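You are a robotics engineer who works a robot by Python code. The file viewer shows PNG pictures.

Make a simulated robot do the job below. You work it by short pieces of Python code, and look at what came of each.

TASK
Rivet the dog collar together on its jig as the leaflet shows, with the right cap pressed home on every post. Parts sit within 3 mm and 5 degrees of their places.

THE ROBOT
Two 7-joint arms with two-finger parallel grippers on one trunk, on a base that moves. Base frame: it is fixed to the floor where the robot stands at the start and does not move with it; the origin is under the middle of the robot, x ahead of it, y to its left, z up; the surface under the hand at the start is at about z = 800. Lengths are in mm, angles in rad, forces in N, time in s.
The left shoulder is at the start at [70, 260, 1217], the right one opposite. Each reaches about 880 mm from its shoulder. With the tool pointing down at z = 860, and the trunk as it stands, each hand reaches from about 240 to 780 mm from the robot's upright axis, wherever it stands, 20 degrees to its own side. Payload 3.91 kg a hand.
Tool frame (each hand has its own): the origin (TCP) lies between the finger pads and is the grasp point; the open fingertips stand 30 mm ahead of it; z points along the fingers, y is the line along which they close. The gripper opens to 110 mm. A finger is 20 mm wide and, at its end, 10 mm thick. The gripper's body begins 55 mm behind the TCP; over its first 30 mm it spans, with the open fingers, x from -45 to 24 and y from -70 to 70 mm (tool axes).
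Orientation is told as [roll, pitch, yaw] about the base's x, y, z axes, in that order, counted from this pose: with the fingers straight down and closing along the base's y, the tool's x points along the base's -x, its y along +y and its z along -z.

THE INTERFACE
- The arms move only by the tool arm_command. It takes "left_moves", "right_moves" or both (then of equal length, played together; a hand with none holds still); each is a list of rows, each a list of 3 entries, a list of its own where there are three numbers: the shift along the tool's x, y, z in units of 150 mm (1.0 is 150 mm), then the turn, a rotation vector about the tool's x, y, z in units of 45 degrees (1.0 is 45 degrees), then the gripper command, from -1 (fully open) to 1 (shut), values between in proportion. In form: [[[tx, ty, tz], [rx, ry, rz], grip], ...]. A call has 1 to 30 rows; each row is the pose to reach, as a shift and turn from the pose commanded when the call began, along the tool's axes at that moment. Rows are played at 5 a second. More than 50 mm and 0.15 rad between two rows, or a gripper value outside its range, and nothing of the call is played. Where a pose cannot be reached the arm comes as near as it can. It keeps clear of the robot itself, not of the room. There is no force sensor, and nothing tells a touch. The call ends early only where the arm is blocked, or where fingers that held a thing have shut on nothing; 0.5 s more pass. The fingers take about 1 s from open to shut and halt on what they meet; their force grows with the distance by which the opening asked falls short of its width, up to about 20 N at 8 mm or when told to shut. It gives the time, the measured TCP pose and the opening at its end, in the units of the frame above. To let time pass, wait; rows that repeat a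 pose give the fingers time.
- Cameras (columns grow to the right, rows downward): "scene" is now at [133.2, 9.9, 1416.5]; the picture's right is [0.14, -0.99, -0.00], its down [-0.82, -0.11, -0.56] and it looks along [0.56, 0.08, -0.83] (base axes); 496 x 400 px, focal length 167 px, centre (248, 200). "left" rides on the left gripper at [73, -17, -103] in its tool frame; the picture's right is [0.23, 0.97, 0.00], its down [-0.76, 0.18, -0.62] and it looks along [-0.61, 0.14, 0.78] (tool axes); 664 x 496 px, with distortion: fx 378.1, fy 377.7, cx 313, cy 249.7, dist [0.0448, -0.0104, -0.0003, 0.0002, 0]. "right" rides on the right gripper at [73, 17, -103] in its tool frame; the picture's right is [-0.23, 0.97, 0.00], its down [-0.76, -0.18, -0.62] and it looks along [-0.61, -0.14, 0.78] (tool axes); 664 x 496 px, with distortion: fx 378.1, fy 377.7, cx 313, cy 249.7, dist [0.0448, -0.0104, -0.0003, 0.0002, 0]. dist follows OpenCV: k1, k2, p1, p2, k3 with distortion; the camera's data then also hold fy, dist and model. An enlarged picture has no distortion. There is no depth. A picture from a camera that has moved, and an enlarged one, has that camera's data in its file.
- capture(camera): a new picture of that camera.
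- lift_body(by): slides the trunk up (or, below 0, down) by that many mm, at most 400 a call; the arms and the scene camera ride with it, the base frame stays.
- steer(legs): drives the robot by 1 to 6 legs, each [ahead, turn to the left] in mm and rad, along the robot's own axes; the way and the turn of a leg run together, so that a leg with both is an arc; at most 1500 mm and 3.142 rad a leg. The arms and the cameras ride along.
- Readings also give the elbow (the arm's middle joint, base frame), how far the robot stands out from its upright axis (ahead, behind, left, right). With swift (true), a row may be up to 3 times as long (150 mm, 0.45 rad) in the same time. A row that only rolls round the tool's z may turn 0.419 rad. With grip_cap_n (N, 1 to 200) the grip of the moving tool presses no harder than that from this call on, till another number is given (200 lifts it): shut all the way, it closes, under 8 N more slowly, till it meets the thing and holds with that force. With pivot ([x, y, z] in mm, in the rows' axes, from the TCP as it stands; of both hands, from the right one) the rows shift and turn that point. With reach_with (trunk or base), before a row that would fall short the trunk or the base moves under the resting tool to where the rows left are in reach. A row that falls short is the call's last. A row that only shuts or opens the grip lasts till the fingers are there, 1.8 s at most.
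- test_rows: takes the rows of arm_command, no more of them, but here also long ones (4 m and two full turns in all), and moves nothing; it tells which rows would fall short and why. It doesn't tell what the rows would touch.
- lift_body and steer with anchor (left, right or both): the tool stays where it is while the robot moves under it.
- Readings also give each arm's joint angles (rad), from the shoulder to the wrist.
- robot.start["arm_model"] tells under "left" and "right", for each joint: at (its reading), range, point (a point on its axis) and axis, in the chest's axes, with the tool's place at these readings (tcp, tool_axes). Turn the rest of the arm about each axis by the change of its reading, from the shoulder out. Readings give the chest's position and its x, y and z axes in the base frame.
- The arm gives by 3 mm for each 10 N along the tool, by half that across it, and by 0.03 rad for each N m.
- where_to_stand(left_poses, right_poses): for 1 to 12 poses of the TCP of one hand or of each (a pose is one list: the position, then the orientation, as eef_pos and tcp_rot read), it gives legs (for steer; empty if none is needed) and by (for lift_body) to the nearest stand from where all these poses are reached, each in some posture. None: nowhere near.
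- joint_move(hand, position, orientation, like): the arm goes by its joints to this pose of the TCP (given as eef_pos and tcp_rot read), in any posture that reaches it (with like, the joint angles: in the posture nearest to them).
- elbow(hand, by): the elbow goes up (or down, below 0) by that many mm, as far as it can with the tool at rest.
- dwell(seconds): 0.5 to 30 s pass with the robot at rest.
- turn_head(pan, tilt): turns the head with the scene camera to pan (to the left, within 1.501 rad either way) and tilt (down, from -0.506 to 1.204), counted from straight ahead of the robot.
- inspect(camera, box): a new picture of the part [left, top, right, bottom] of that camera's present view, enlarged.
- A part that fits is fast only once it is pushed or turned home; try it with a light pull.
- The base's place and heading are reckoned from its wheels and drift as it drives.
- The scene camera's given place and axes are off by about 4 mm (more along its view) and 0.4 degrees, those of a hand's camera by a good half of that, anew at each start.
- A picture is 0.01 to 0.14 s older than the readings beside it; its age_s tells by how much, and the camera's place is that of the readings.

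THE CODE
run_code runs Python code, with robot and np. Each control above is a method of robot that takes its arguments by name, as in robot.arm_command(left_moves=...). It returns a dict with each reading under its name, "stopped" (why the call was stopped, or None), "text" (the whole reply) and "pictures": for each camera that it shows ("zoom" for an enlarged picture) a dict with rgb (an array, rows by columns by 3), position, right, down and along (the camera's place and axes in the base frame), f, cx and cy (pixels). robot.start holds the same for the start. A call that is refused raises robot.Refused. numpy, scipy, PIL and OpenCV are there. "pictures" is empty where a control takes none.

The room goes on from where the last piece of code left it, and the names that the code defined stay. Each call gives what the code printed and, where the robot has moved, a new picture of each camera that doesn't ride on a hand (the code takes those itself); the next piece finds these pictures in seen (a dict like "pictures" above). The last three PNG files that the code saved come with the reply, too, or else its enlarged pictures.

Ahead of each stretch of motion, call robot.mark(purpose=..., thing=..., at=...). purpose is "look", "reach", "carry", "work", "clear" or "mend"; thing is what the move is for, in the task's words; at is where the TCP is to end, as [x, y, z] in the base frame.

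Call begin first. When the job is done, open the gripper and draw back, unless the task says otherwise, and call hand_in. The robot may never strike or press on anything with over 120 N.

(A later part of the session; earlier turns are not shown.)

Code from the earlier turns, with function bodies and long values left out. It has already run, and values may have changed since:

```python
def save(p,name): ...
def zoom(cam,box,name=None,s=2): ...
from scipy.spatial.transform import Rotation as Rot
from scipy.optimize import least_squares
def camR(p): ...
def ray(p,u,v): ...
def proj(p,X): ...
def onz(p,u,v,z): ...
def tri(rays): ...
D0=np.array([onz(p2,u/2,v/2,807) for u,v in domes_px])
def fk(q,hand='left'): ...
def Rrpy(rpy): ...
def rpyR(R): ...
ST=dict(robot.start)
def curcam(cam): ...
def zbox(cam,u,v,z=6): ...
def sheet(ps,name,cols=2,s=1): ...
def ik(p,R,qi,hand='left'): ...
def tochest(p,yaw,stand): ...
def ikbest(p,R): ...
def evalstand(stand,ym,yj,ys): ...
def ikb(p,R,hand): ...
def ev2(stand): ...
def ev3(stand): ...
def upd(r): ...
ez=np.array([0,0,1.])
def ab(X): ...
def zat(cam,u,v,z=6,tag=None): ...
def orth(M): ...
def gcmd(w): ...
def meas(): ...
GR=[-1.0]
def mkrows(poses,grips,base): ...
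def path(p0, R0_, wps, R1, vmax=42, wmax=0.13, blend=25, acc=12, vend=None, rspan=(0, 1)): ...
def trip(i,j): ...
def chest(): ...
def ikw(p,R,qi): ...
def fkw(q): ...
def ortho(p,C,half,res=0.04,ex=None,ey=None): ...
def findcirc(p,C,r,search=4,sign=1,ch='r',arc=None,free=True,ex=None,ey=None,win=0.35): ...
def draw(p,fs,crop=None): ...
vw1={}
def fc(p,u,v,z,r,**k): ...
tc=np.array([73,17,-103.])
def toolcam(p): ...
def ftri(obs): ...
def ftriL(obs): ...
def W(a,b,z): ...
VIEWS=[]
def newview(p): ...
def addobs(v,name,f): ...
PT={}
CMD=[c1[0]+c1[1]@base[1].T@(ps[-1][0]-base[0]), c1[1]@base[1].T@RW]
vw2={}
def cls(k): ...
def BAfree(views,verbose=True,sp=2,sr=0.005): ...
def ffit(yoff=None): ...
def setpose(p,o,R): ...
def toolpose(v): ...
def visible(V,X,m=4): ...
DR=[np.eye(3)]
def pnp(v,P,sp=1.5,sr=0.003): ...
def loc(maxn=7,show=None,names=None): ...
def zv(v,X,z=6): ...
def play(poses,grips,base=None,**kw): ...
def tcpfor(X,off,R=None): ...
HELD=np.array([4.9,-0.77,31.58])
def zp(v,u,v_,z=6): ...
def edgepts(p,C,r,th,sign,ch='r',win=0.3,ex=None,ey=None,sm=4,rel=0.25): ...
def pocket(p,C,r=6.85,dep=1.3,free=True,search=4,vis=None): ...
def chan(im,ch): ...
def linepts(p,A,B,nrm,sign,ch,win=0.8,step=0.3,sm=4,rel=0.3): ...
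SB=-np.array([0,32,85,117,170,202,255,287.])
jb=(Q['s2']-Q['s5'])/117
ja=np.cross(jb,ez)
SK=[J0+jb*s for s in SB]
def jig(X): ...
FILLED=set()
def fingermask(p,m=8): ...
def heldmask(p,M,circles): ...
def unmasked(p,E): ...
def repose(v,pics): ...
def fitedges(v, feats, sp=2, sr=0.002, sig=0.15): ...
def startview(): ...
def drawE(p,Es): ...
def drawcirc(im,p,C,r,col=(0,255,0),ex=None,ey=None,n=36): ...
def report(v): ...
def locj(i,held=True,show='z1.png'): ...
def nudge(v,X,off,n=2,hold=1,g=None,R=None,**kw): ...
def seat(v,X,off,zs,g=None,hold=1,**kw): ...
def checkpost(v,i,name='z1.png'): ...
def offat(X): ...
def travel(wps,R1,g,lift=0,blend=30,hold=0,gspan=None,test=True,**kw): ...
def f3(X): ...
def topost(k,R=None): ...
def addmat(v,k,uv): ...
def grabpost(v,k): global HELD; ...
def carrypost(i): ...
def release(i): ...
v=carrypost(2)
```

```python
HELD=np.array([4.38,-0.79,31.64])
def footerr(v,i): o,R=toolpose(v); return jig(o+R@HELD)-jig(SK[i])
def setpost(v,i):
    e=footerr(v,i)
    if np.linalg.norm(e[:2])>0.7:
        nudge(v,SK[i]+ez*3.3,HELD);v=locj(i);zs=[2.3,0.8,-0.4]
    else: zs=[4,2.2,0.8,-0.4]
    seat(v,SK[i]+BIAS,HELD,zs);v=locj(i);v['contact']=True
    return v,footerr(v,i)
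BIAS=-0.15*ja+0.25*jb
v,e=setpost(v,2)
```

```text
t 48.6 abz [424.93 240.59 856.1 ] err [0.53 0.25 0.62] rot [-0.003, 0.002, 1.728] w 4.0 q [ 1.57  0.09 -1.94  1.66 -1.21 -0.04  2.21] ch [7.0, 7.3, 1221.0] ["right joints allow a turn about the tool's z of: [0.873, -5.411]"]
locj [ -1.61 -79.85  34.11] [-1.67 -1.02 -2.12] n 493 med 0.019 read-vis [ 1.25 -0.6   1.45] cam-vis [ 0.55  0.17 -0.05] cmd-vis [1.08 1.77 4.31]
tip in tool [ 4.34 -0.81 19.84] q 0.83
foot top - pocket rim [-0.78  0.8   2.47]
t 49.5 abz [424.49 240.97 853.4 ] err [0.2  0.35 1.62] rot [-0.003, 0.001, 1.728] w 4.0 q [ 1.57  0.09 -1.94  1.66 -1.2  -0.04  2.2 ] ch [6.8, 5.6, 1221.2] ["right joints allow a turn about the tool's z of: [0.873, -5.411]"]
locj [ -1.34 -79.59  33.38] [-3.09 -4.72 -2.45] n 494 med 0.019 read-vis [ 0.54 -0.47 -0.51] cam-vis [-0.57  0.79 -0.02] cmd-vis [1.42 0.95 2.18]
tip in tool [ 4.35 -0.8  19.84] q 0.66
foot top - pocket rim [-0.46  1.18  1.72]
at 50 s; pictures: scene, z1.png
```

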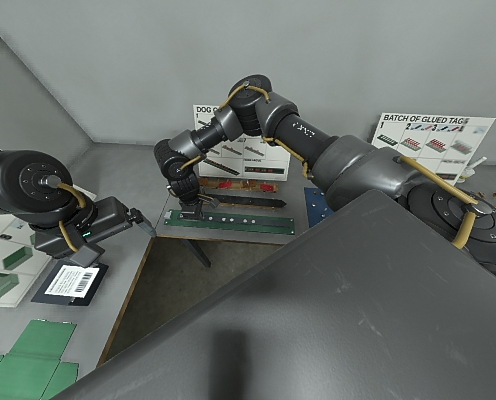

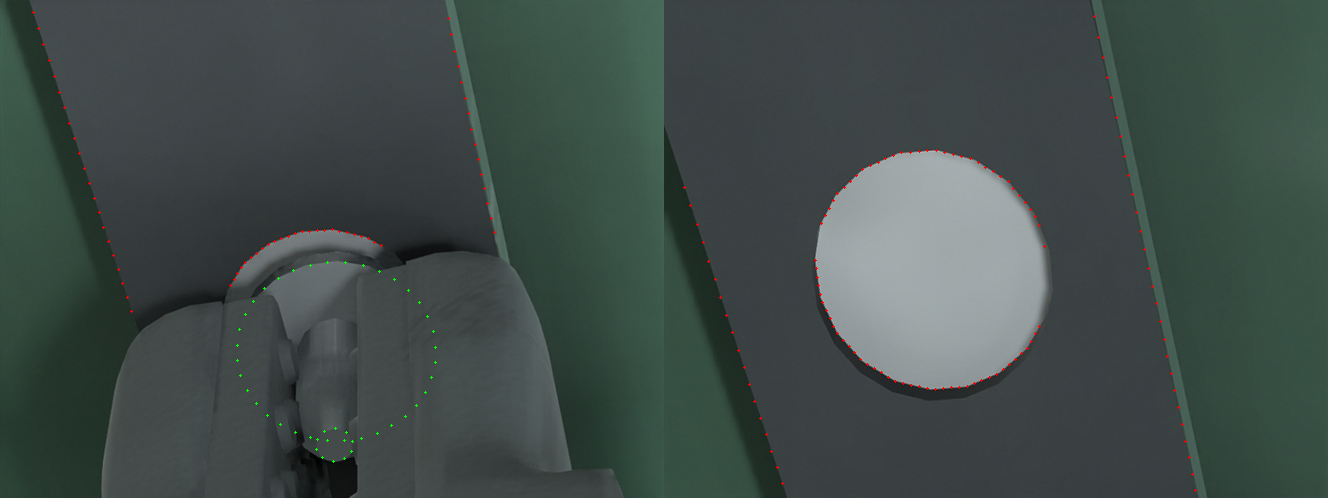

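```python
def shift(d,n=2,hold=1,g=None,**kw):
    D=d[0]*ja+d[1]*jb+d[2]*ez;ps=[(CMD[0]+D*f,CMD[1]) for f in np.linspace(0,1,n+1)[1:]]
    return play(ps+ps[-1:]*hold,GR[0] if g is None else g,**kw)
shift([0.45,-1.2,0.0]);v=locj(2);v['contact']=True
```

```text
t 50.2 abz [424.25 240.81 853.3 ] err [-1.54 -0.37 -2.78] rot [-0.005, 0.001, 1.727] w 4.0 q [ 1.57  0.09 -1.94  1.66 -1.2  -0.04  2.21] ch [7.3, 5.9, 1221.0] ["right joints allow a turn about the tool's z of: [0.873, -5.411]"]
locj [ -1.58 -79.77  33.26] [-4.18 -4.14 -2.78] n 490 med 0.019 read-vis [ 0.55 -0.46 -0.5 ] cam-vis [-0.61  0.77  0.07] cmd-vis [ 2.09 -0.09  2.29]
tip in tool [ 4.4  -0.82 19.84] q 0.62
foot top - pocket rim [-0.67  0.98  1.61]
at 50 s; pictures: scene, z1.png
```

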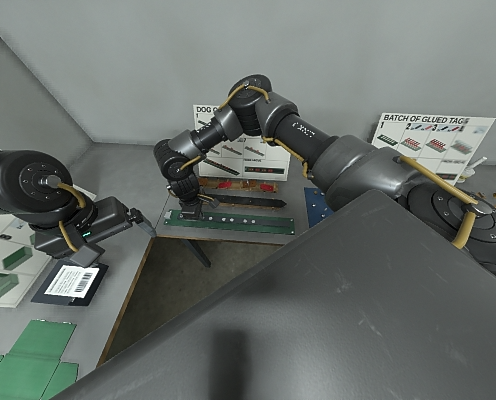

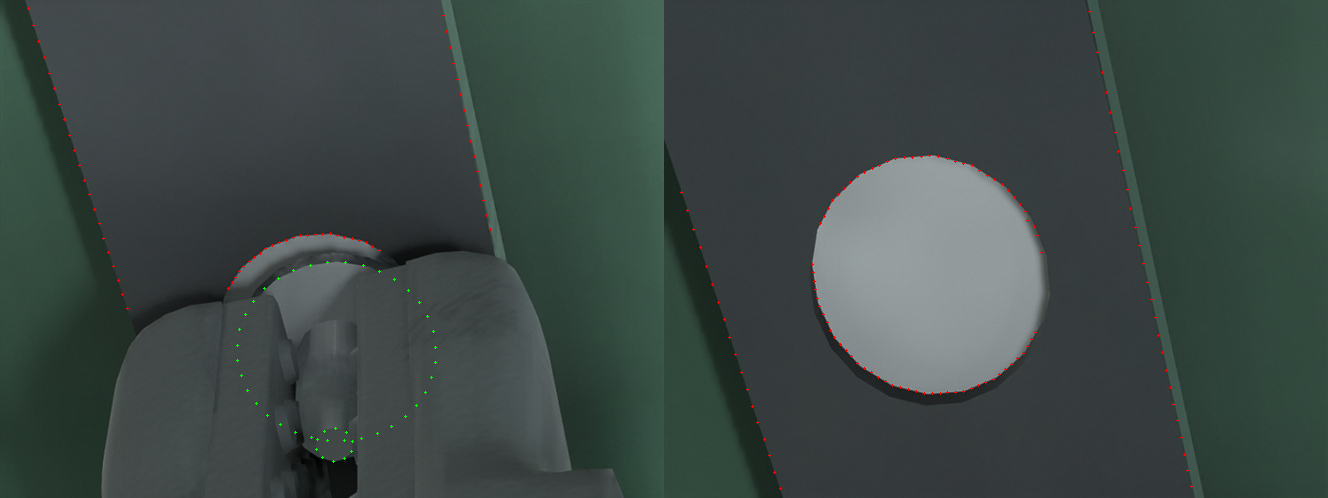

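```python
shift([0.6,-1.0,0.3]);v=locj(2);v['contact']=True
print(ST['right_joint angles'],ST['robot x, y, heading'],ST['chest axes'])
```

```text
t 50.9 abz [424.45 239.66 853.7 ] err [-1.92 -0.51 -2.68] rot [-0.003, 0.001, 1.728] w 4.0 q [ 1.57  0.09 -1.94  1.66 -1.2  -0.04  2.2 ] ch [7.4, 6.6, 1221.1] ["right joints allow a turn about the tool's z of: [0.873, -5.411]"]
locj [ -1.23 -81.1   32.19] [-1.85 -1.85 -2.65] n 428 med 0.019 read-vis [ 0.42 -0.28  0.98] cam-vis [ 0.08 -0.67  0.05] cmd-vis [2.35 0.23 3.66]
tip in tool [ 4.4  -0.81 19.84] q 0.66
foot top - pocket rim [-0.39 -0.42  0.54]
[1.571, 0.091, -1.943, 1.662, -1.203, -0.044, 2.204] [2.4, 0.9, 0.795] [[0.6986, 0.7154, -0.008], [-0.7155, 0.6986, 0.0001], [0.0057, 0.0056, 1.0]]
at 51 s; pictures: scene, z1.png
```

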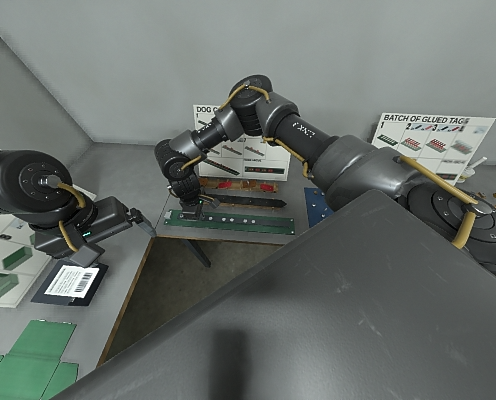

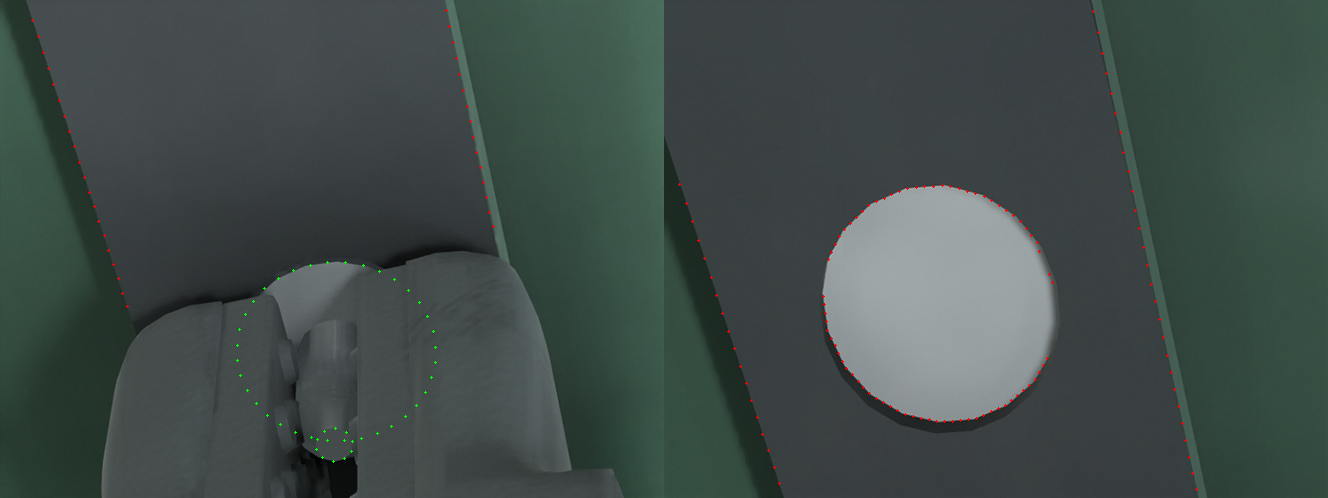

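```python
def release(i,dz=0):
    robot.mark(purpose='clear',thing='post',at=f3(SK[i]+ez*70))
    if dz>0.3: play([(CMD[0]-ez*dz,CMD[1])]*2,[1,gcmd(20)])
    else: play([tuple(CMD)],gcmd(20))
    FILLED.add(i)
    v=locj(i,held=False,show=None);checkpost(v,i,'z2.png');return v
v=release(2,0.55)
```

```text
t 51.6 abz [425.47 238.56 854.3 ] err [-0.9  -1.61 -1.53] rot [-0.001, 0.001, 1.727] w 19.7 q [ 1.57  0.1  -1.94  1.67 -1.2  -0.04  2.21] ch [6.9, 6.5, 1220.7] ["right joints allow a turn about the tool's z of: [0.873, -5.411]"]
locj [ -0.75 -83.01  32.73] [ 1.09 -3.33 -2.78] n 412 med 0.019 read-vis [1.   0.55 1.03] cam-vis [-0.69 -0.2   0.56] cmd-vis [1.91 2.16 2.57]
foot [-0.38 -0.21  0.  ] r 6.50 q 1.00 tip [-0.37 -0.21 11.8 ] r 1.14 q 0.93
at 52 s; pictures: scene, z2.png
```

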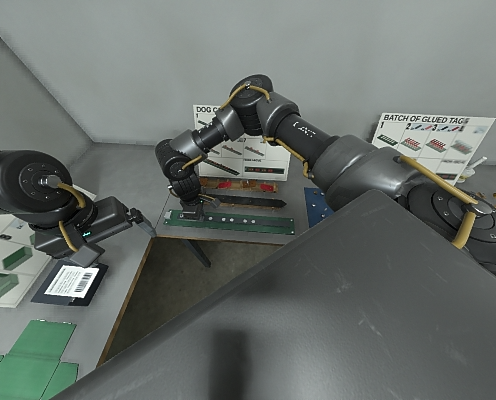

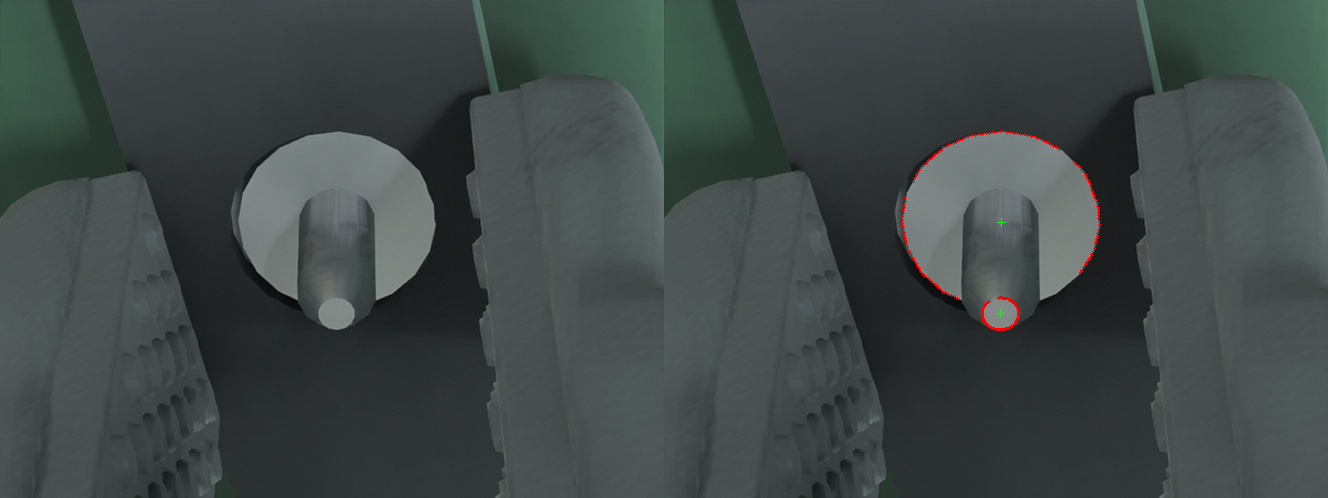

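```python
def freeoff(v):
    o,R=toolpose(v);return 0.5*(v['cmd'][0]-o)+0.5*offat(o)[0]
def cmdto(v,X,off,fo,zs,g=None,hold=1,**kw):
    o,R=toolpose(v);ps=[(tcpfor(X+ez*z,off,R)+fo,CMD[1]) for z in zs]
    return play(ps+ps[-1:]*hold,GR[0] if g is None else g,**kw)
def setpost(v,i):
    fo=freeoff(v);cmdto(v,SK[i],HELD,fo,[4.5,3,1.2,-0.3]);v=locj(i);v['contact']=True;e=footerr(v,i)
    for k in range(3):
        if e[2]<0.9: break
        d=-e[:2];n=np.linalg.norm(d)
        if n<0.5: shift([0,0,-0.8],n=1)
        else: cmdto(v,SK[i]+(d[0]*ja+d[1]*jb)/n*(1.1+0.4*k),HELD,fo,[0.3,0.1])
        v=locj(i);v['contact']=True;e=footerr(v,i)
    return v,e
v=topost('p3');grabpost(v,'p3');v=carrypost(3);v,e=setpost(v,3)
```

```text
t 56.6 abz [ 547.78 -273.91  841.6 ] err [ 0.48 -1.3  -0.62] rot [-0.001, 0.001, 1.745] w 19.7 q [ 1.65  1.59 -2.1   2.09 -1.17 -0.23  1.07] ch [7.6, 5.6, 1218.4] ["right joints allow a turn about the tool's z of: [1.92, -4.014]"]
loc [ 547.6  -273.59  841.5 ] [ 1.22 -1.29 -3.5 ] n 7 err px 0.11 read-vis [ 0.18 -0.31  0.1 ] cam-vis [ 0.01 -0.41 -0.81]
post in tool [ 4.    0.89 36.28]
t 57.3 abz [ 545.96 -273.88  838.2 ] err [ 0.02 -1.49  0.38] rot [0.001, -0.001, 1.745] w 3.8 q [ 1.64  1.59 -2.11  2.09 -1.15 -0.23  1.08] ch [7.6, 5.6, 1218.4] ["right joints allow a turn about the tool's z of: [1.92, -4.014]"]
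loc [ 545.76 -271.88  837.79] [ 2.29 -1.95 -3.21] n 6 err px 0.29 read-vis [ 0.2  -2.    0.41] cam-vis [-0.54  0.55 -0.42]
held [ 5.96 -0.79 32.56] q 1.00 tip [ 5.89 -0.78 20.78] q 0.74
t 62.1 abz [422.72 211.01 860.7 ] err [-2.39 -0.53 -1.73] rot [-0.004, 0.001, 1.729] w 3.8 q [ 1.61  0.15 -1.98  1.8  -1.17 -0.06  2.27] ch [7.5, 6.0, 1219.9] ["right joints allow a turn about the tool's z of: [0.698, -5.411]"]
locj [  -2.29 -111.5    38.52] [-0.25 -0.31 -2.96] n 409 med 0.019 read-vis [0.34 1.46 1.65] cam-vis [0.03 1.09 1.75] cmd-vis [2.73 1.99 3.38]
tip in tool [ 6.63 -0.59 20.76] q 0.89
foot top - pocket rim [-1.51 -0.46  5.96]
t 63.2 abz [424.56 210.47 855.3 ] err [-1.5  -1.33 -0.86] rot [-0.004, 0.003, 1.729] w 3.8 q [ 1.6   0.14 -1.99  1.78 -1.17 -0.06  2.26] ch [7.2, 5.5, 1220.0] ["right joints allow a turn about the tool's z of: [0.873, -5.411]"]
locj [  -0.52 -110.59   33.63] [-1.56  2.19 -3.17] n 379 med 0.019 read-vis [0.39 0.04 1.14] cam-vis [-1.08  0.24  0.45] cmd-vis [1.89 1.37 2.  ]
tip in tool [ 6.63 -0.59 20.76] q 0.88
foot top - pocket rim [0.3  0.38 1.08]
t 63.7 abz [424.56 210.47 855.3 ] err [-1.5  -1.33 -0.06] rot [-0.004, 0.003, 1.729] w 3.8 q [ 1.6   0.14 -1.99  1.78 -1.17 -0.06  2.26] ch [7.2, 5.6, 1219.9] ["right joints allow a turn about the tool's z of: [0.873, -5.411]"]
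locj [  -0.53 -110.56   33.62] [-1.74  2.12 -2.87] n 382 med 0.018 read-vis [0.4  0.01 1.14] cam-vis [-1.05  0.32  0.47] cmd-vis [1.9  1.34 1.21]
tip in tool [ 6.63 -0.59 20.76] q 0.86
foot top - pocket rim [0.29 0.41 1.08]
t 64.7 abz [424.96 209.89 855.3 ] err [-0.16 -0.78 -1.24] rot [-0.004, 0.001, 1.729] w 3.8 q [ 1.6   0.15 -1.98  1.79 -1.17 -0.06  2.26] ch [7.4, 6.0, 1219.9] ["right joints allow a turn about the tool's z of: [0.698, -5.411]"]
locj [  -0.96 -111.19   33.75] [-1.19 -0.37 -3.49] n 351 med 0.019 read-vis [1.24 0.05 1.02] cam-vis [0.26 0.9  1.09] cmd-vis [1.4  0.84 2.27]
tip in tool [ 6.63 -0.59 20.76] q 0.87
foot top - pocket rim [-0.16 -0.14  1.18]
t 65.2 abz [425.1  209.56 855.3 ] err [-0.01 -1.11 -0.44] rot [-0.004, 0.001, 1.729] w 3.8 q [ 1.6   0.15 -1.98  1.79 -1.17 -0.07  2.26] ch [7.1, 5.9, 1220.0] ["right joints allow a turn about the tool's z of: [0.698, -5.411]"]
locj [  -0.78 -111.52   33.73] [-0.94 -0.89 -3.23] n 360 med 0.019 read-vis [1.2  0.06 1.04] cam-vis [0.28 0.86 1.06] cmd-vis [1.22 1.18 1.48]
tip in tool [ 6.63 -0.59 20.76] q 0.88
foot top - pocket rim [ 0.02 -0.46  1.16]
at 65 s; pictures: scene, z0.png, z1.png
```

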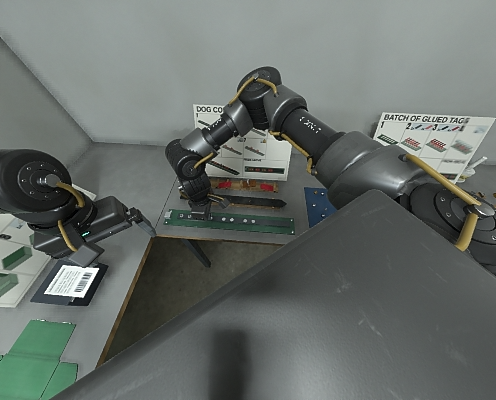

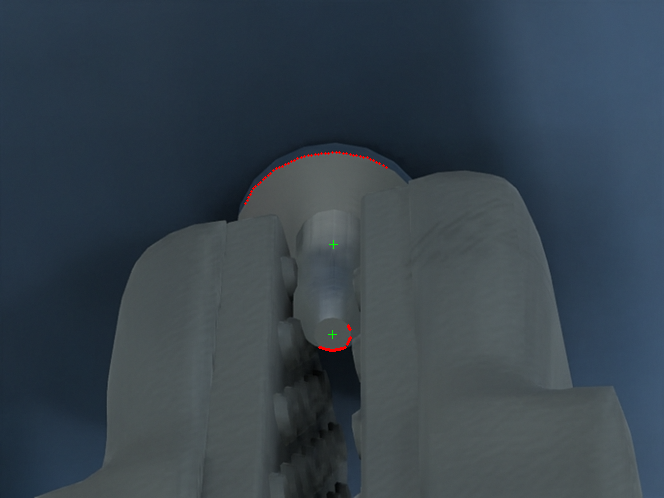

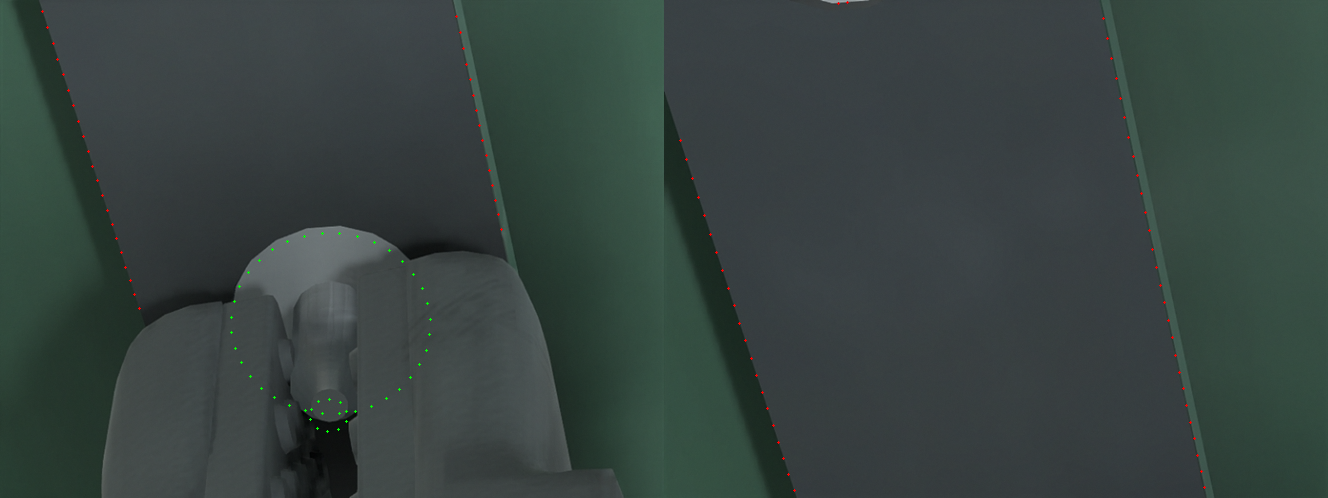

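```python
def reheld(v):
    global HELD
    o,R=toolpose(v);p=v['pics'][0]
    f=findcirc(p,o+R@(HELD-[0,0,11.78]),1.14,search=1.5,free=False,ch='m',arc=[20,200])
    t=R.T@(f['C']-o)-tc;s=(HELD[0]-tc[0])/t[0];T=tc+t*s
    if np.abs(T+[0,0,11.78]-HELD).max()>0.25: print('held now',T+[0,0,11.78],'was',HELD)
    assert abs(T[1]+0.78)<0.15,T
    HELD=T+[0,0,11.78]
reheld(v);print(footerr(v,3))
robot.mark(purpose='clear',thing='post',at=f3(SK[3]+ez*70))
play([(CMD[0]+ez*1.0,CMD[1])],gcmd(20));FILLED.add(3);v=locj(3,held=False,show=None);checkpost(v,3,'z2.png');
```

```text
held now [ 5.96 -0.77 33.79] was [ 5.96 -0.79 32.56]
[ 0.01 -0.46 -0.06]
t 65.8 abz [426.36 209.23 853.7 ] err [ 1.25 -1.44 -3.04] rot [-0.002, 0.001, 1.729] w 20.0 q [ 1.6   0.15 -1.98  1.79 -1.17 -0.07  2.26] ch [7.7, 6.0, 1219.8] ["right joints allow a turn about the tool's z of: [0.698, -5.411]"]
locj [  -0.26 -112.26   32.73] [ 1.32  0.09 -3.31] n 392 med 0.019 read-vis [1.96 0.47 0.43] cam-vis [1.56 1.02 0.53] cmd-vis [0.71 1.92 3.48]
foot [ 0.01 -0.49  0.  ] r 6.50 q 0.98 tip [-0.   -0.48 11.8 ] r 1.14 q 0.85
at 66 s; pictures: scene, z2.png
```

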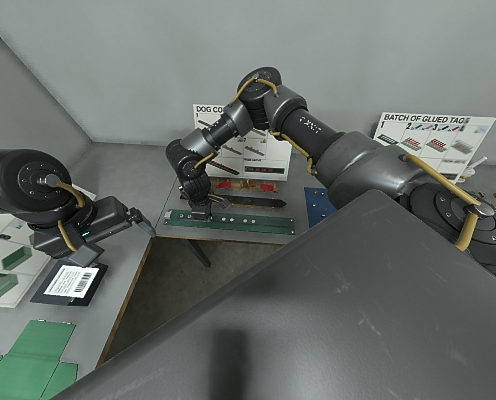

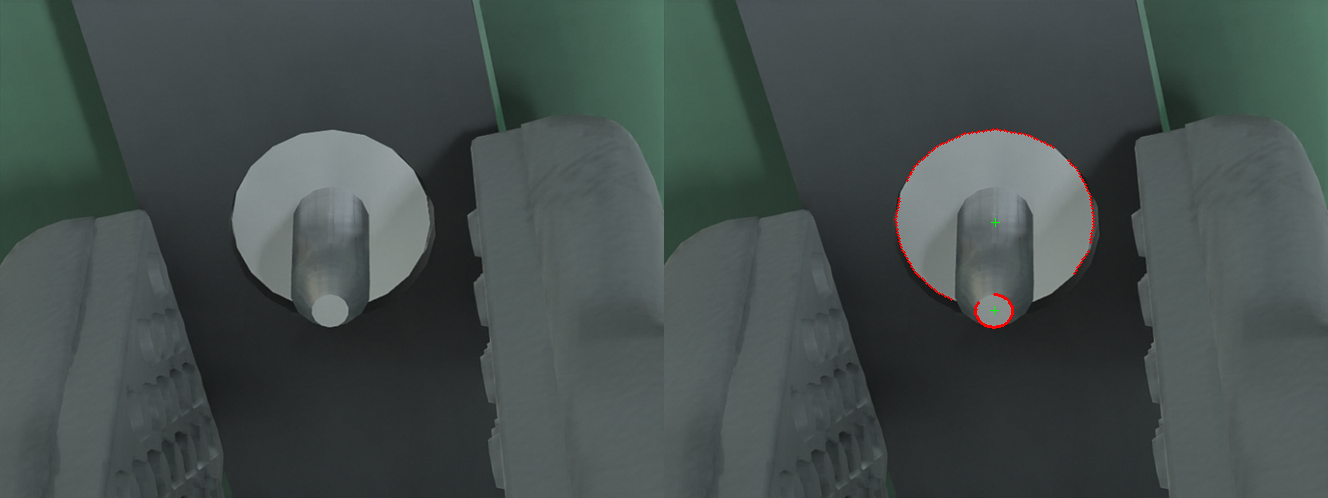

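```python
def pnp(v,P,sp=1.0,sr=0.002):
    ks=list(v['obs']);Rp=v['R']@DR[0]
    def f(d):
        R=Rot.from_rotvec(d[3:]).as_matrix()@Rp;o=v['pos']+d[:3];res=[]
        for k in ks:
            c=R.T@(P[k]-o);res+=list((c[:2]/c[2]-v['obs'][k])*2270/0.4)
            res.append((v['rad'][k]*(o[2]-P[k][2])-6.49)/0.015 if cls(k)=='p' else 0)
        return np.r_[res,d[:3]/sp,d[3:]/sr]
    s=least_squares(f,np.zeros(6),x_scale='jac',loss='soft_l1',f_scale=2);d=s.x
    v['Rv']=Rot.from_rotvec(d[3:]).as_matrix()@Rp;v['ov']=v['pos']+d[:3]
    e=np.abs(s.fun[:-6]).reshape(-1,3)[:,:2].max(1)*0.4 if ks else np.zeros(1)
    if e.max()>3 and len(ks)>3:
        k=ks[e.argmax()];print('drop',k,e.max());del v['obs'][k];return pnp(v,P,sp,sr)
    v['err']=e.max()
DOMEPIC={'d0':[setpose(vw1['d0'],VIEWS[1]['ov'],VIEWS[1]['Rv'])],'d1':[],'d2':[setpose(vw1['d2'],VIEWS[1]['ov'],VIEWS[1]['Rv'])],'d3':[]}
DA={'d%d'%i:D0[i]+W(-12,-6,2) for i in range(4)}
def domeshots(v):
    for k,X in DA.items():
        if visible(v['V'],X,10): DOMEPIC[k].append(zv(v,X))
v=topost('p4');domeshots(v);save(v['V'],'z2.png');grabpost(v,'p4');v=carrypost(4);reheld(v)
```

```text
t 70.5 abz [ 503.52 -261.32  839.9 ] err [-1.89 -0.01 -1.82] rot [-0.004, 0.005, 1.748] w 20.0 q [ 1.66  1.6  -2.16  2.25 -1.16 -0.32  1.2 ] ch [8.3, 6.6, 1219.6] ["right joints allow a turn about the tool's z of: [1.745, -4.189]"]
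loc [ 504.08 -260.48  839.57] [-2.07  2.56 -2.43] n 7 err px 0.19 read-vis [-0.56 -0.85  0.33] cam-vis [-0.31 -2.07  0.07]
post in tool [ 6.01 -1.24 34.37]
t 71.1 abz [ 505.45 -261.88  839.5 ] err [ 0.91 -0.59  1.7 ] rot [-0.004, 0.005, 1.748] w 3.6 q [ 1.66  1.6  -2.16  2.24 -1.16 -0.32  1.2 ] ch [8.3, 6.6, 1219.6] ["right joints allow a turn about the tool's z of: [1.745, -4.189]"]
loc [ 504.94 -260.82  838.6 ] [-0.66  2.67 -2.63] n 5 err px 0.16 read-vis [ 0.51 -1.06  0.9 ] cam-vis [-0.67 -0.11 -0.03]
held [ 5.17 -0.69 33.4 ] q 1.00 tip [ 5.19 -0.77 21.62] q 0.71
t 75.0 abz [424.32 156.35 860.6 ] err [-0.04 -1.52 -2.67] rot [-0.002, 0.0, 1.729] w 3.6 q [ 1.59  0.27 -1.96  1.98 -1.21 -0.14  2.32] ch [7.6, 6.3, 1220.5] ["right joints allow a turn about the tool's z of: [0.698, -5.411]"]
locj [  -0.7  -164.24   39.31] [-0.34 -2.17  0.22] n 554 med 0.019 read-vis [ 1.35 -0.44  0.76] cam-vis [-0.12  1.3   0.79] cmd-vis [1.39 1.08 3.43]
tip in tool [ 5.21 -0.78 21.6 ] q 0.79
foot top - pocket rim [-0.    0.66  5.9 ]
at 75 s; pictures: scene, z2.png, z0.png, z1.png
```

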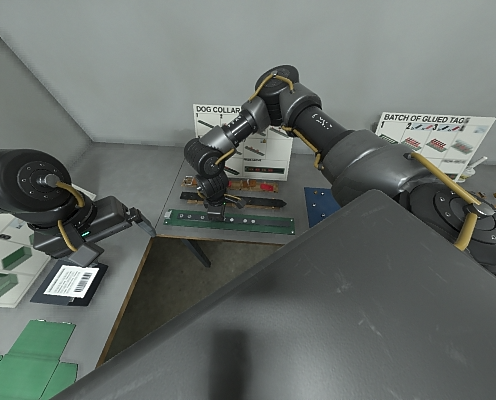

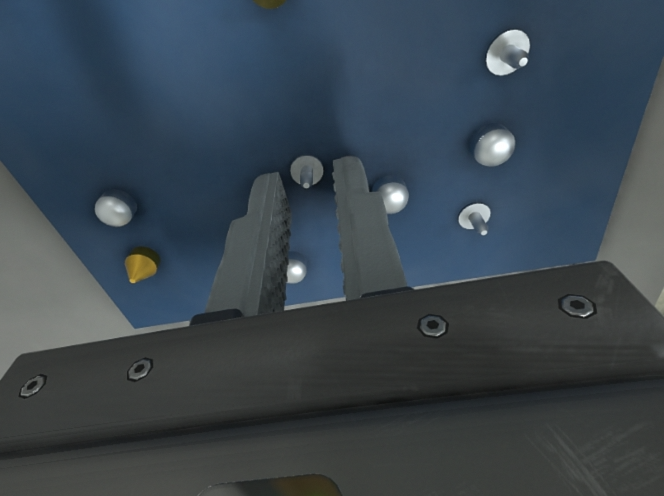

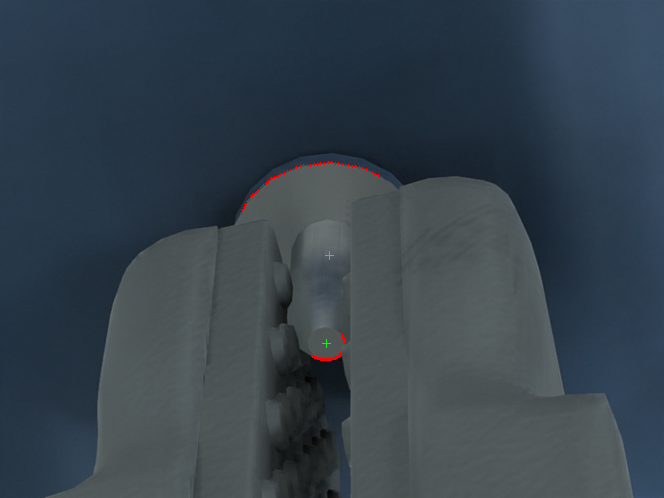

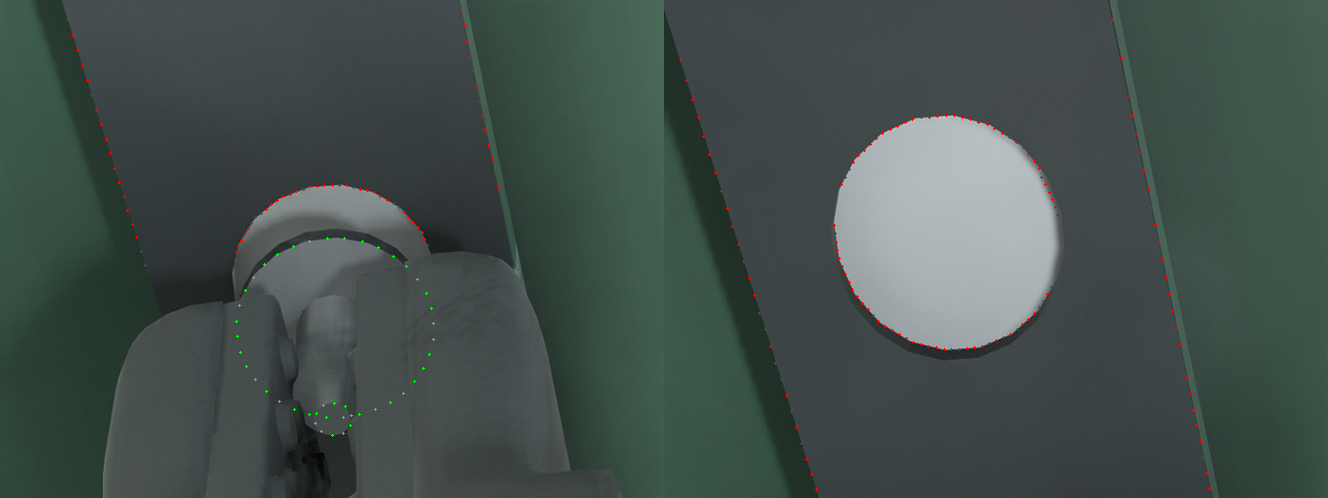

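```python
HA=[W(523+0.035*(170+s)-0.0,306+s,816) for s in SB]   # rough strap holes 0..7
STRAPPIC=[]
def strapshots(v):
    for j,X in enumerate(HA):
        if visible(v['V'],X,12): STRAPPIC.append((j,zv(v,X)))
strapshots(v)
v,e=setpost(v,4);reheld(v);e=footerr(v,4);print(e)
if e[2]<0.9: v=release(4,e[2])
```

```text
t 76.1 abz [424.66 157.71 855.2 ] err [ 0.43  0.29 -1.89] rot [-0.002, 0.002, 1.729] w 3.6 q [ 1.58  0.27 -1.97  1.97 -1.21 -0.14  2.31] ch [7.3, 6.2, 1220.5] ["right joints allow a turn about the tool's z of: [0.698, -5.411]"]
locj [  -0.32 -164.6    33.94] [ 0.32 -1.47  0.68] n 472 med 0.019 read-vis [1.33 1.29 0.73] cam-vis [-0.01  1.18 -0.52] cmd-vis [0.9  1.   2.62]
tip in tool [ 5.17 -0.78 21.65] q 0.71
foot top - pocket rim [0.47 0.28 0.48]
[0.45 0.28 0.5 ]
t 77.4 abz [424.99 158.36 853.7 ] err [ 0.75  0.94 -2.89] rot [0.0, 0.002, 1.729] w 19.8 q [ 1.58  0.27 -1.97  1.97 -1.21 -0.15  2.31] ch [7.4, 6.5, 1220.5] ["right joints allow a turn about the tool's z of: [0.698, -5.411]"]
locj [  -0.76 -164.5    32.66] [2.63 1.72 0.43] n 453 med 0.020 read-vis [2.08 1.83 0.51] cam-vis [0.79 0.81 1.17] cmd-vis [1.33 0.89 3.4 ]
foot [0.01 0.39 0.  ] r 6.50 q 1.00 tip [ 0.01  0.4  11.8 ] r 1.14 q 0.84
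at 77 s; pictures: scene, z1.png, z2.png
```

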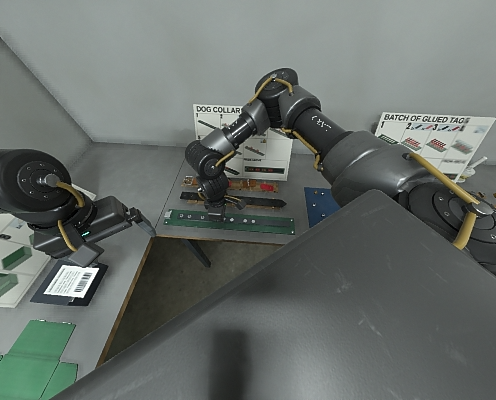

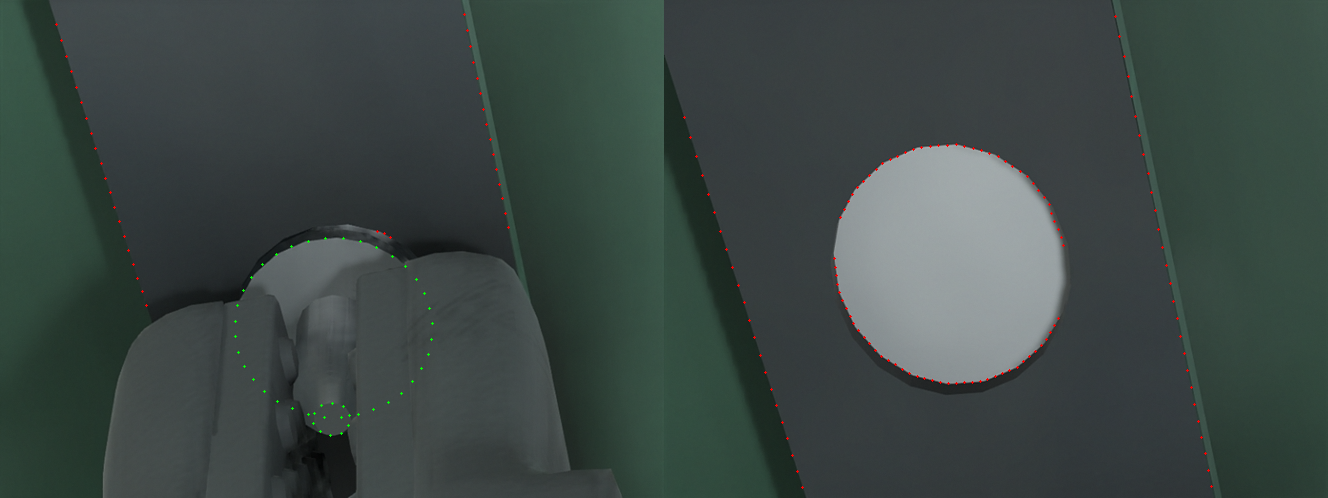

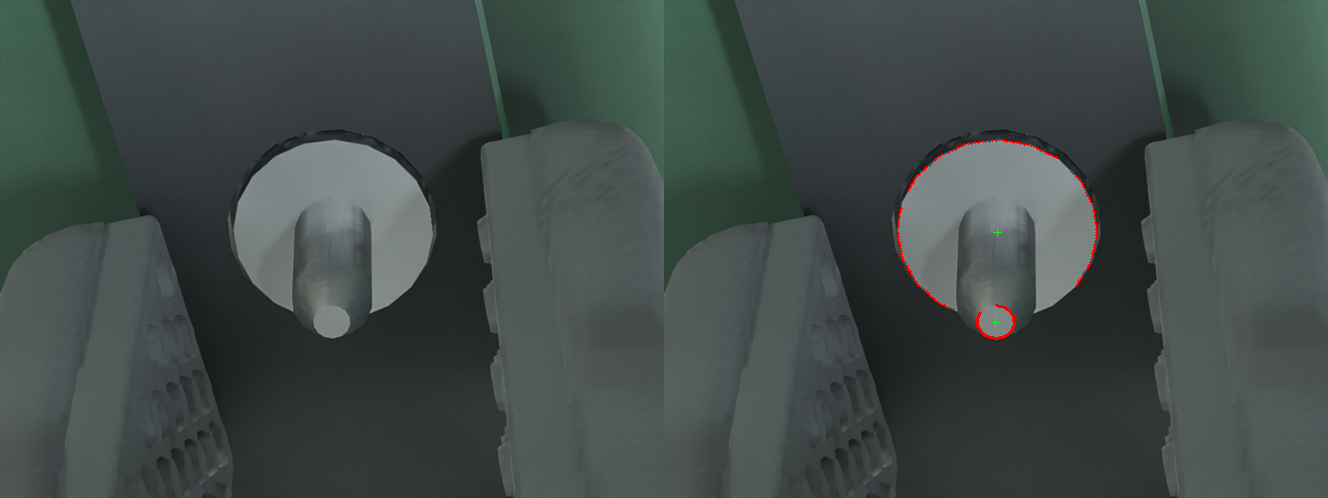

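```python
def setpost(v,i):
    reheld(v);fo=freeoff(v);cmdto(v,SK[i],HELD,fo,[4.5,3,1.2,-0.5]);v=locj(i);v['contact']=True;reheld(v);e=footerr(v,i)
    for k in range(2):
        if e[2]<0.9: break
        d=-e[:2];n=np.linalg.norm(d)
        if n<0.45: break
        cmdto(v,SK[i]+(d[0]*ja+d[1]*jb)/n*(1.1+0.4*k),HELD,fo,[0.3,0.1])
        v=locj(i);v['contact']=True;reheld(v);e=footerr(v,i)
    print('final',e);return v,e
v=topost('p5');domeshots(v);grabpost(v,'p5');v=carrypost(5);strapshots(v)
v,e=setpost(v,5)
if e[2]<0.9: v=release(5,e[2])
```

```text
t 81.8 abz [ 470.46 -354.73  841.  ] err [-2.42 -1.29 -0.82] rot [-0.005, 0.003, 1.747] w 19.8 q [ 1.39  1.89 -1.97  2.21 -1.05 -0.29  0.85] ch [8.2, 5.4, 1218.1] ["right joints allow a turn about the tool's z of: [2.094, -3.84]"]
loc [ 469.94 -354.3   839.69] [-4.03  0.92 -0.34] n 4 err px 0.17 read-vis [ 0.52 -0.44  1.31] cam-vis [-0.17 -0.45 -0.44]
post in tool [ 3.94 -2.59 34.49]
t 82.4 abz [ 472.35 -353.85  838.4 ] err [ 0.57 -0.81  0.59] rot [-0.005, 0.005, 1.747] w 3.6 q [ 1.39  1.89 -1.97  2.2  -1.05 -0.29  0.85] ch [8.0, 5.4, 1218.1] ["right joints allow a turn about the tool's z of: [2.094, -3.84]"]
loc [ 471.75 -353.54  838.46] [-2.79  1.23 -0.51] n 2 err px 0.03 read-vis [ 0.59 -0.31 -0.06] cam-vis [-0.9  -0.33  0.95]
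held [ 4.19 -0.72 33.25] q 0.96 tip [ 4.2  -0.78 21.48] q 0.56
t 86.2 abz [422.76 123.6  860.8 ] err [-0.92 -0.97 -2.34] rot [-0.002, 0.002, 1.732] w 3.6 q [ 1.6   0.34 -1.98  2.09 -1.21 -0.18  2.36] ch [7.2, 6.1, 1219.4] ["right joints allow a turn about the tool's z of: [0.698, -5.411]"]
locj [  -1.58 -197.67   39.82] [-0.06 -5.08  0.63] n 448 med 0.020 read-vis [1.32 0.22 0.45] cam-vis [-0.01  0.56  0.65] cmd-vis [2.23 1.19 2.78]
tip in tool [ 4.12 -0.79 21.46] q 0.58
foot top - pocket rim [-0.86  0.3   6.55]
t 87.3 abz [422.58 123.74 853.9 ] err [-1.58 -0.58 -2.25] rot [-0.002, 0.0, 1.732] w 3.6 q [ 1.59  0.34 -1.99  2.08 -1.2  -0.19  2.35] ch [7.1, 6.1, 1219.4] ["right joints allow a turn about the tool's z of: [0.698, -5.411]"]
locj [  -0.56 -198.15   33.35] [-0.41 -3.12  0.25] n 419 med 0.019 read-vis [0.13 0.86 0.02] cam-vis [-0.88  0.31  0.84] cmd-vis [1.71 1.43 2.27]
tip in tool [ 4.21 -0.78 21.31] q 0.58
foot top - pocket rim [ 0.22 -0.24  0.23]
final [ 0.24 -0.24  0.22]
t 88.1 abz [424.11 123.77 854.9 ] err [-0.05 -0.55 -1.25] rot [-0.002, 0.006, 1.731] w 19.7 q [ 1.59  0.34 -1.99  2.08 -1.2  -0.19  2.34] ch [7.4, 5.9, 1219.4] ["right joints allow a turn about the tool's z of: [0.698, -5.411]"]
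locj [  -0.21 -197.88   32.72] [1.99 0.17 0.31] n 415 med 0.019 read-vis [1.3  0.62 1.64] cam-vis [0.79 1.36 0.6 ] cmd-vis [1.35 1.16 2.89]
foot [-0.37  0.07  0.  ] r 6.50 q 0.99 tip [-0.37  0.08 11.8 ] r 1.14 q 0.84
at 88 s; pictures: scene, z0.png, z1.png, z2.png
```

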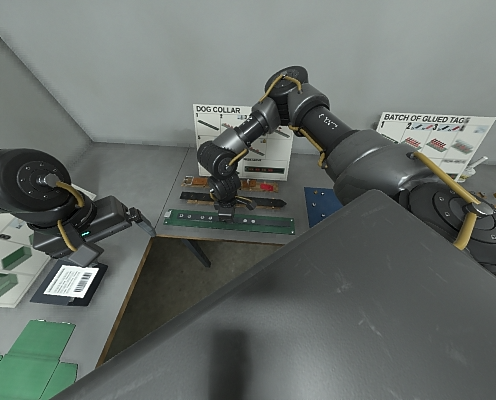

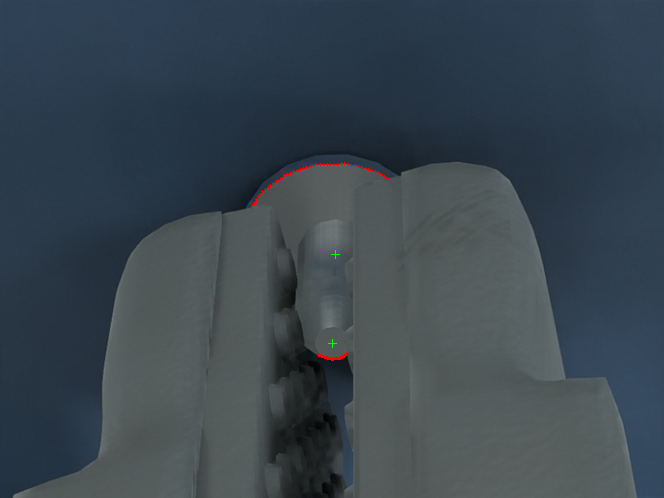

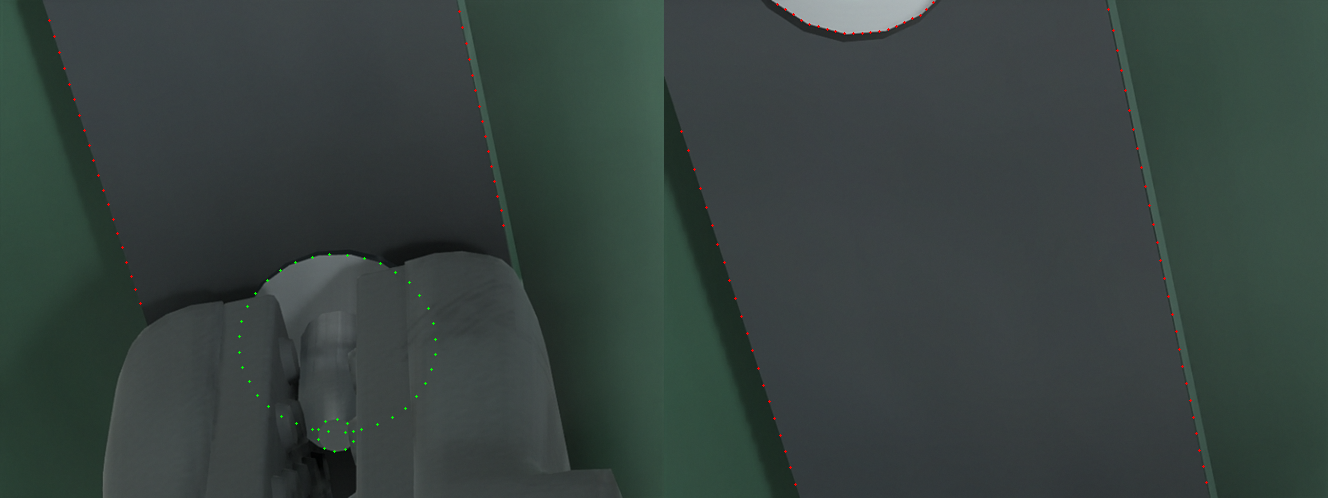

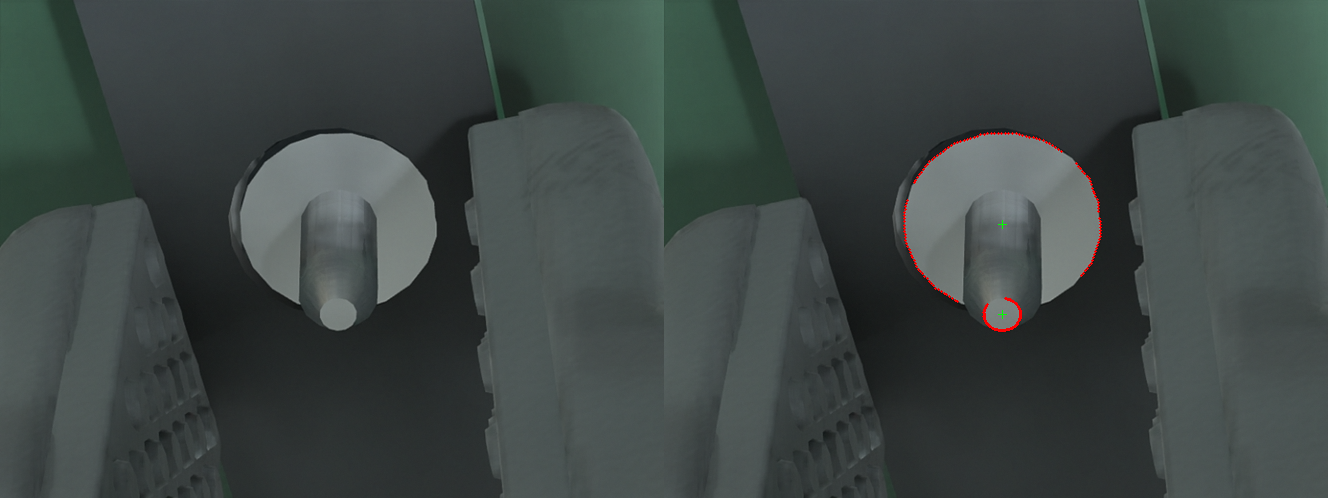

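```python
print({k:len(x) for k,x in DOMEPIC.items()})
sheet([p for k in DOMEPIC for p in DOMEPIC[k]],'z1.png',cols=3,s=0.8)
```

```text
{'d0': 2, 'd1': 0, 'd2': 2, 'd3': 1}
at 88 s; pictures: z1.png
```

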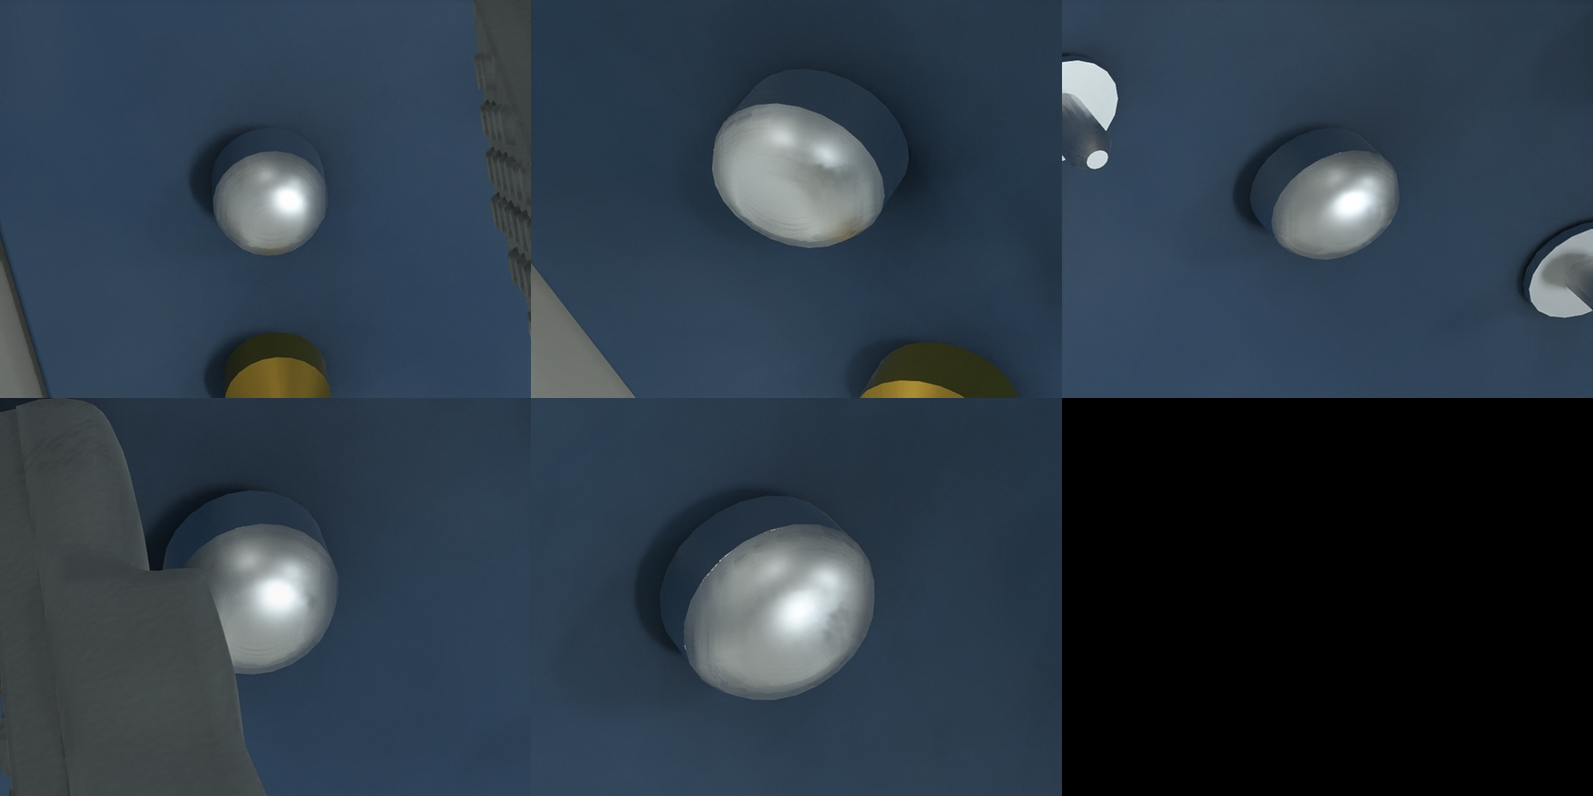

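```python
def azim(p,X): d=ab(X-p['position']); return np.degrees(np.arctan2(d[1],d[0]))
def domefit(p,X,r=6.95,search=5,free=True,ch='r',half=95):
    a_=azim(p,X);return findcirc(p,X,r,search=search,arc=[a_+180-half,a_+180+half],free=free,ch=ch)
ims=[]
for k in DOMEPIC:
    rs=[]
    for p in DOMEPIC[k]:
        f=domefit(p,np.r_[DA[k][:2],810],search=7);a_=azim(p,f['C'])
        g=findcirc(p,np.r_[f['C'][:2],803.5],f['r'],search=1.2,arc=[a_+110,a_+250],free=False,ch='b')
        print(k,ab(f['C']),f['r'],f['q'],'bottom',ab(g['C']),g['q'],'cam',ab(p['position']));rs.append(ray(p,*f['uv']));ims.append(draw(p,[f,g]))
    if len(rs)>1: X,e_=tri(rs);print(' tri',ab(X),e_)
for k,vi,pp in [('c0',1,vw1),('c2',1,vw1),('c2',2,vw2),('c0',2,vw2)]:
    p=setpose(pp[k],VIEWS[vi]['ov'],VIEWS[vi]['Rv']);X=PT[k+'t'];a_=azim(p,X)
    f=findcirc(p,np.r_[X[:2],810],6.95,search=1.5,arc=[a_+100,a_+260],free=False);o,d=ray(p,*f['uv']);t=(X-o)[:2]@d[:2]/(d[:2]@d[:2])
    g=findcirc(p,np.r_[X[:2],803.5],6.95,search=1.2,arc=[a_+110,a_+250],free=False,ch='rb');o2,d2=ray(p,*g['uv']);t2=(X-o2)[:2]@d2[:2]/(d2[:2]@d2[:2])
    print(k,'rim z',(o+d*t)[2],f['q'],'bottom z',(o2+d2*t2)[2],g['q']);ims.append(draw(p,[f,g]))
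sheet(ims,'z1.png',cols=3,s=0.7)
```

```text
d0 [ 586.95 -269.21  810.  ] 6.976862078265097 0.9157894736842105 bottom [ 586.94 -268.85  803.5 ] 0.9714285714285714 cam [ 579.91 -383.25 1005.56]
d0 [ 586.33 -269.11  810.  ] 6.971924522449014 1.0 bottom [ 586.77 -268.82  803.5 ] 1.0 cam [ 486.69 -333.17  942.72]
 tri [ 586.99 -268.69  809.12] [0.01, 0.01]
d2 [ 474.84 -249.65  810.  ] 6.9807090843425925 0.9789473684210527 bottom [ 474.53 -249.22  803.5 ] 0.9 cam [ 579.91 -383.25 1005.56]
d2 [ 474.5  -249.59  810.  ] 6.967595413325872 0.7368421052631579 bottom [ 474.47 -249.22  803.5 ] 1.0 cam [ 486.69 -333.17  942.72]
 tri [ 474.44 -249.12  809.25] [0.01, 0.01]
d3 [ 436.01 -261.87  810.  ] 6.972015202203743 0.9789473684210527 bottom [ 435.79 -261.55  803.5 ] 1.0 cam [ 486.69 -333.17  942.72]
c0 rim z 809.0306245233387 0.9625 bottom z 803.156605160719 1.0
c2 rim z 809.004316755987 1.0 bottom z 803.1210589067264 0.971830985915493
c2 rim z 809.062672473609 0.9875 bottom z 803.1478278862666 1.0
c0 rim z 809.0555114661897 1.0 bottom z 803.1627243803466 1.0
at 88 s; pictures: z1.png
```

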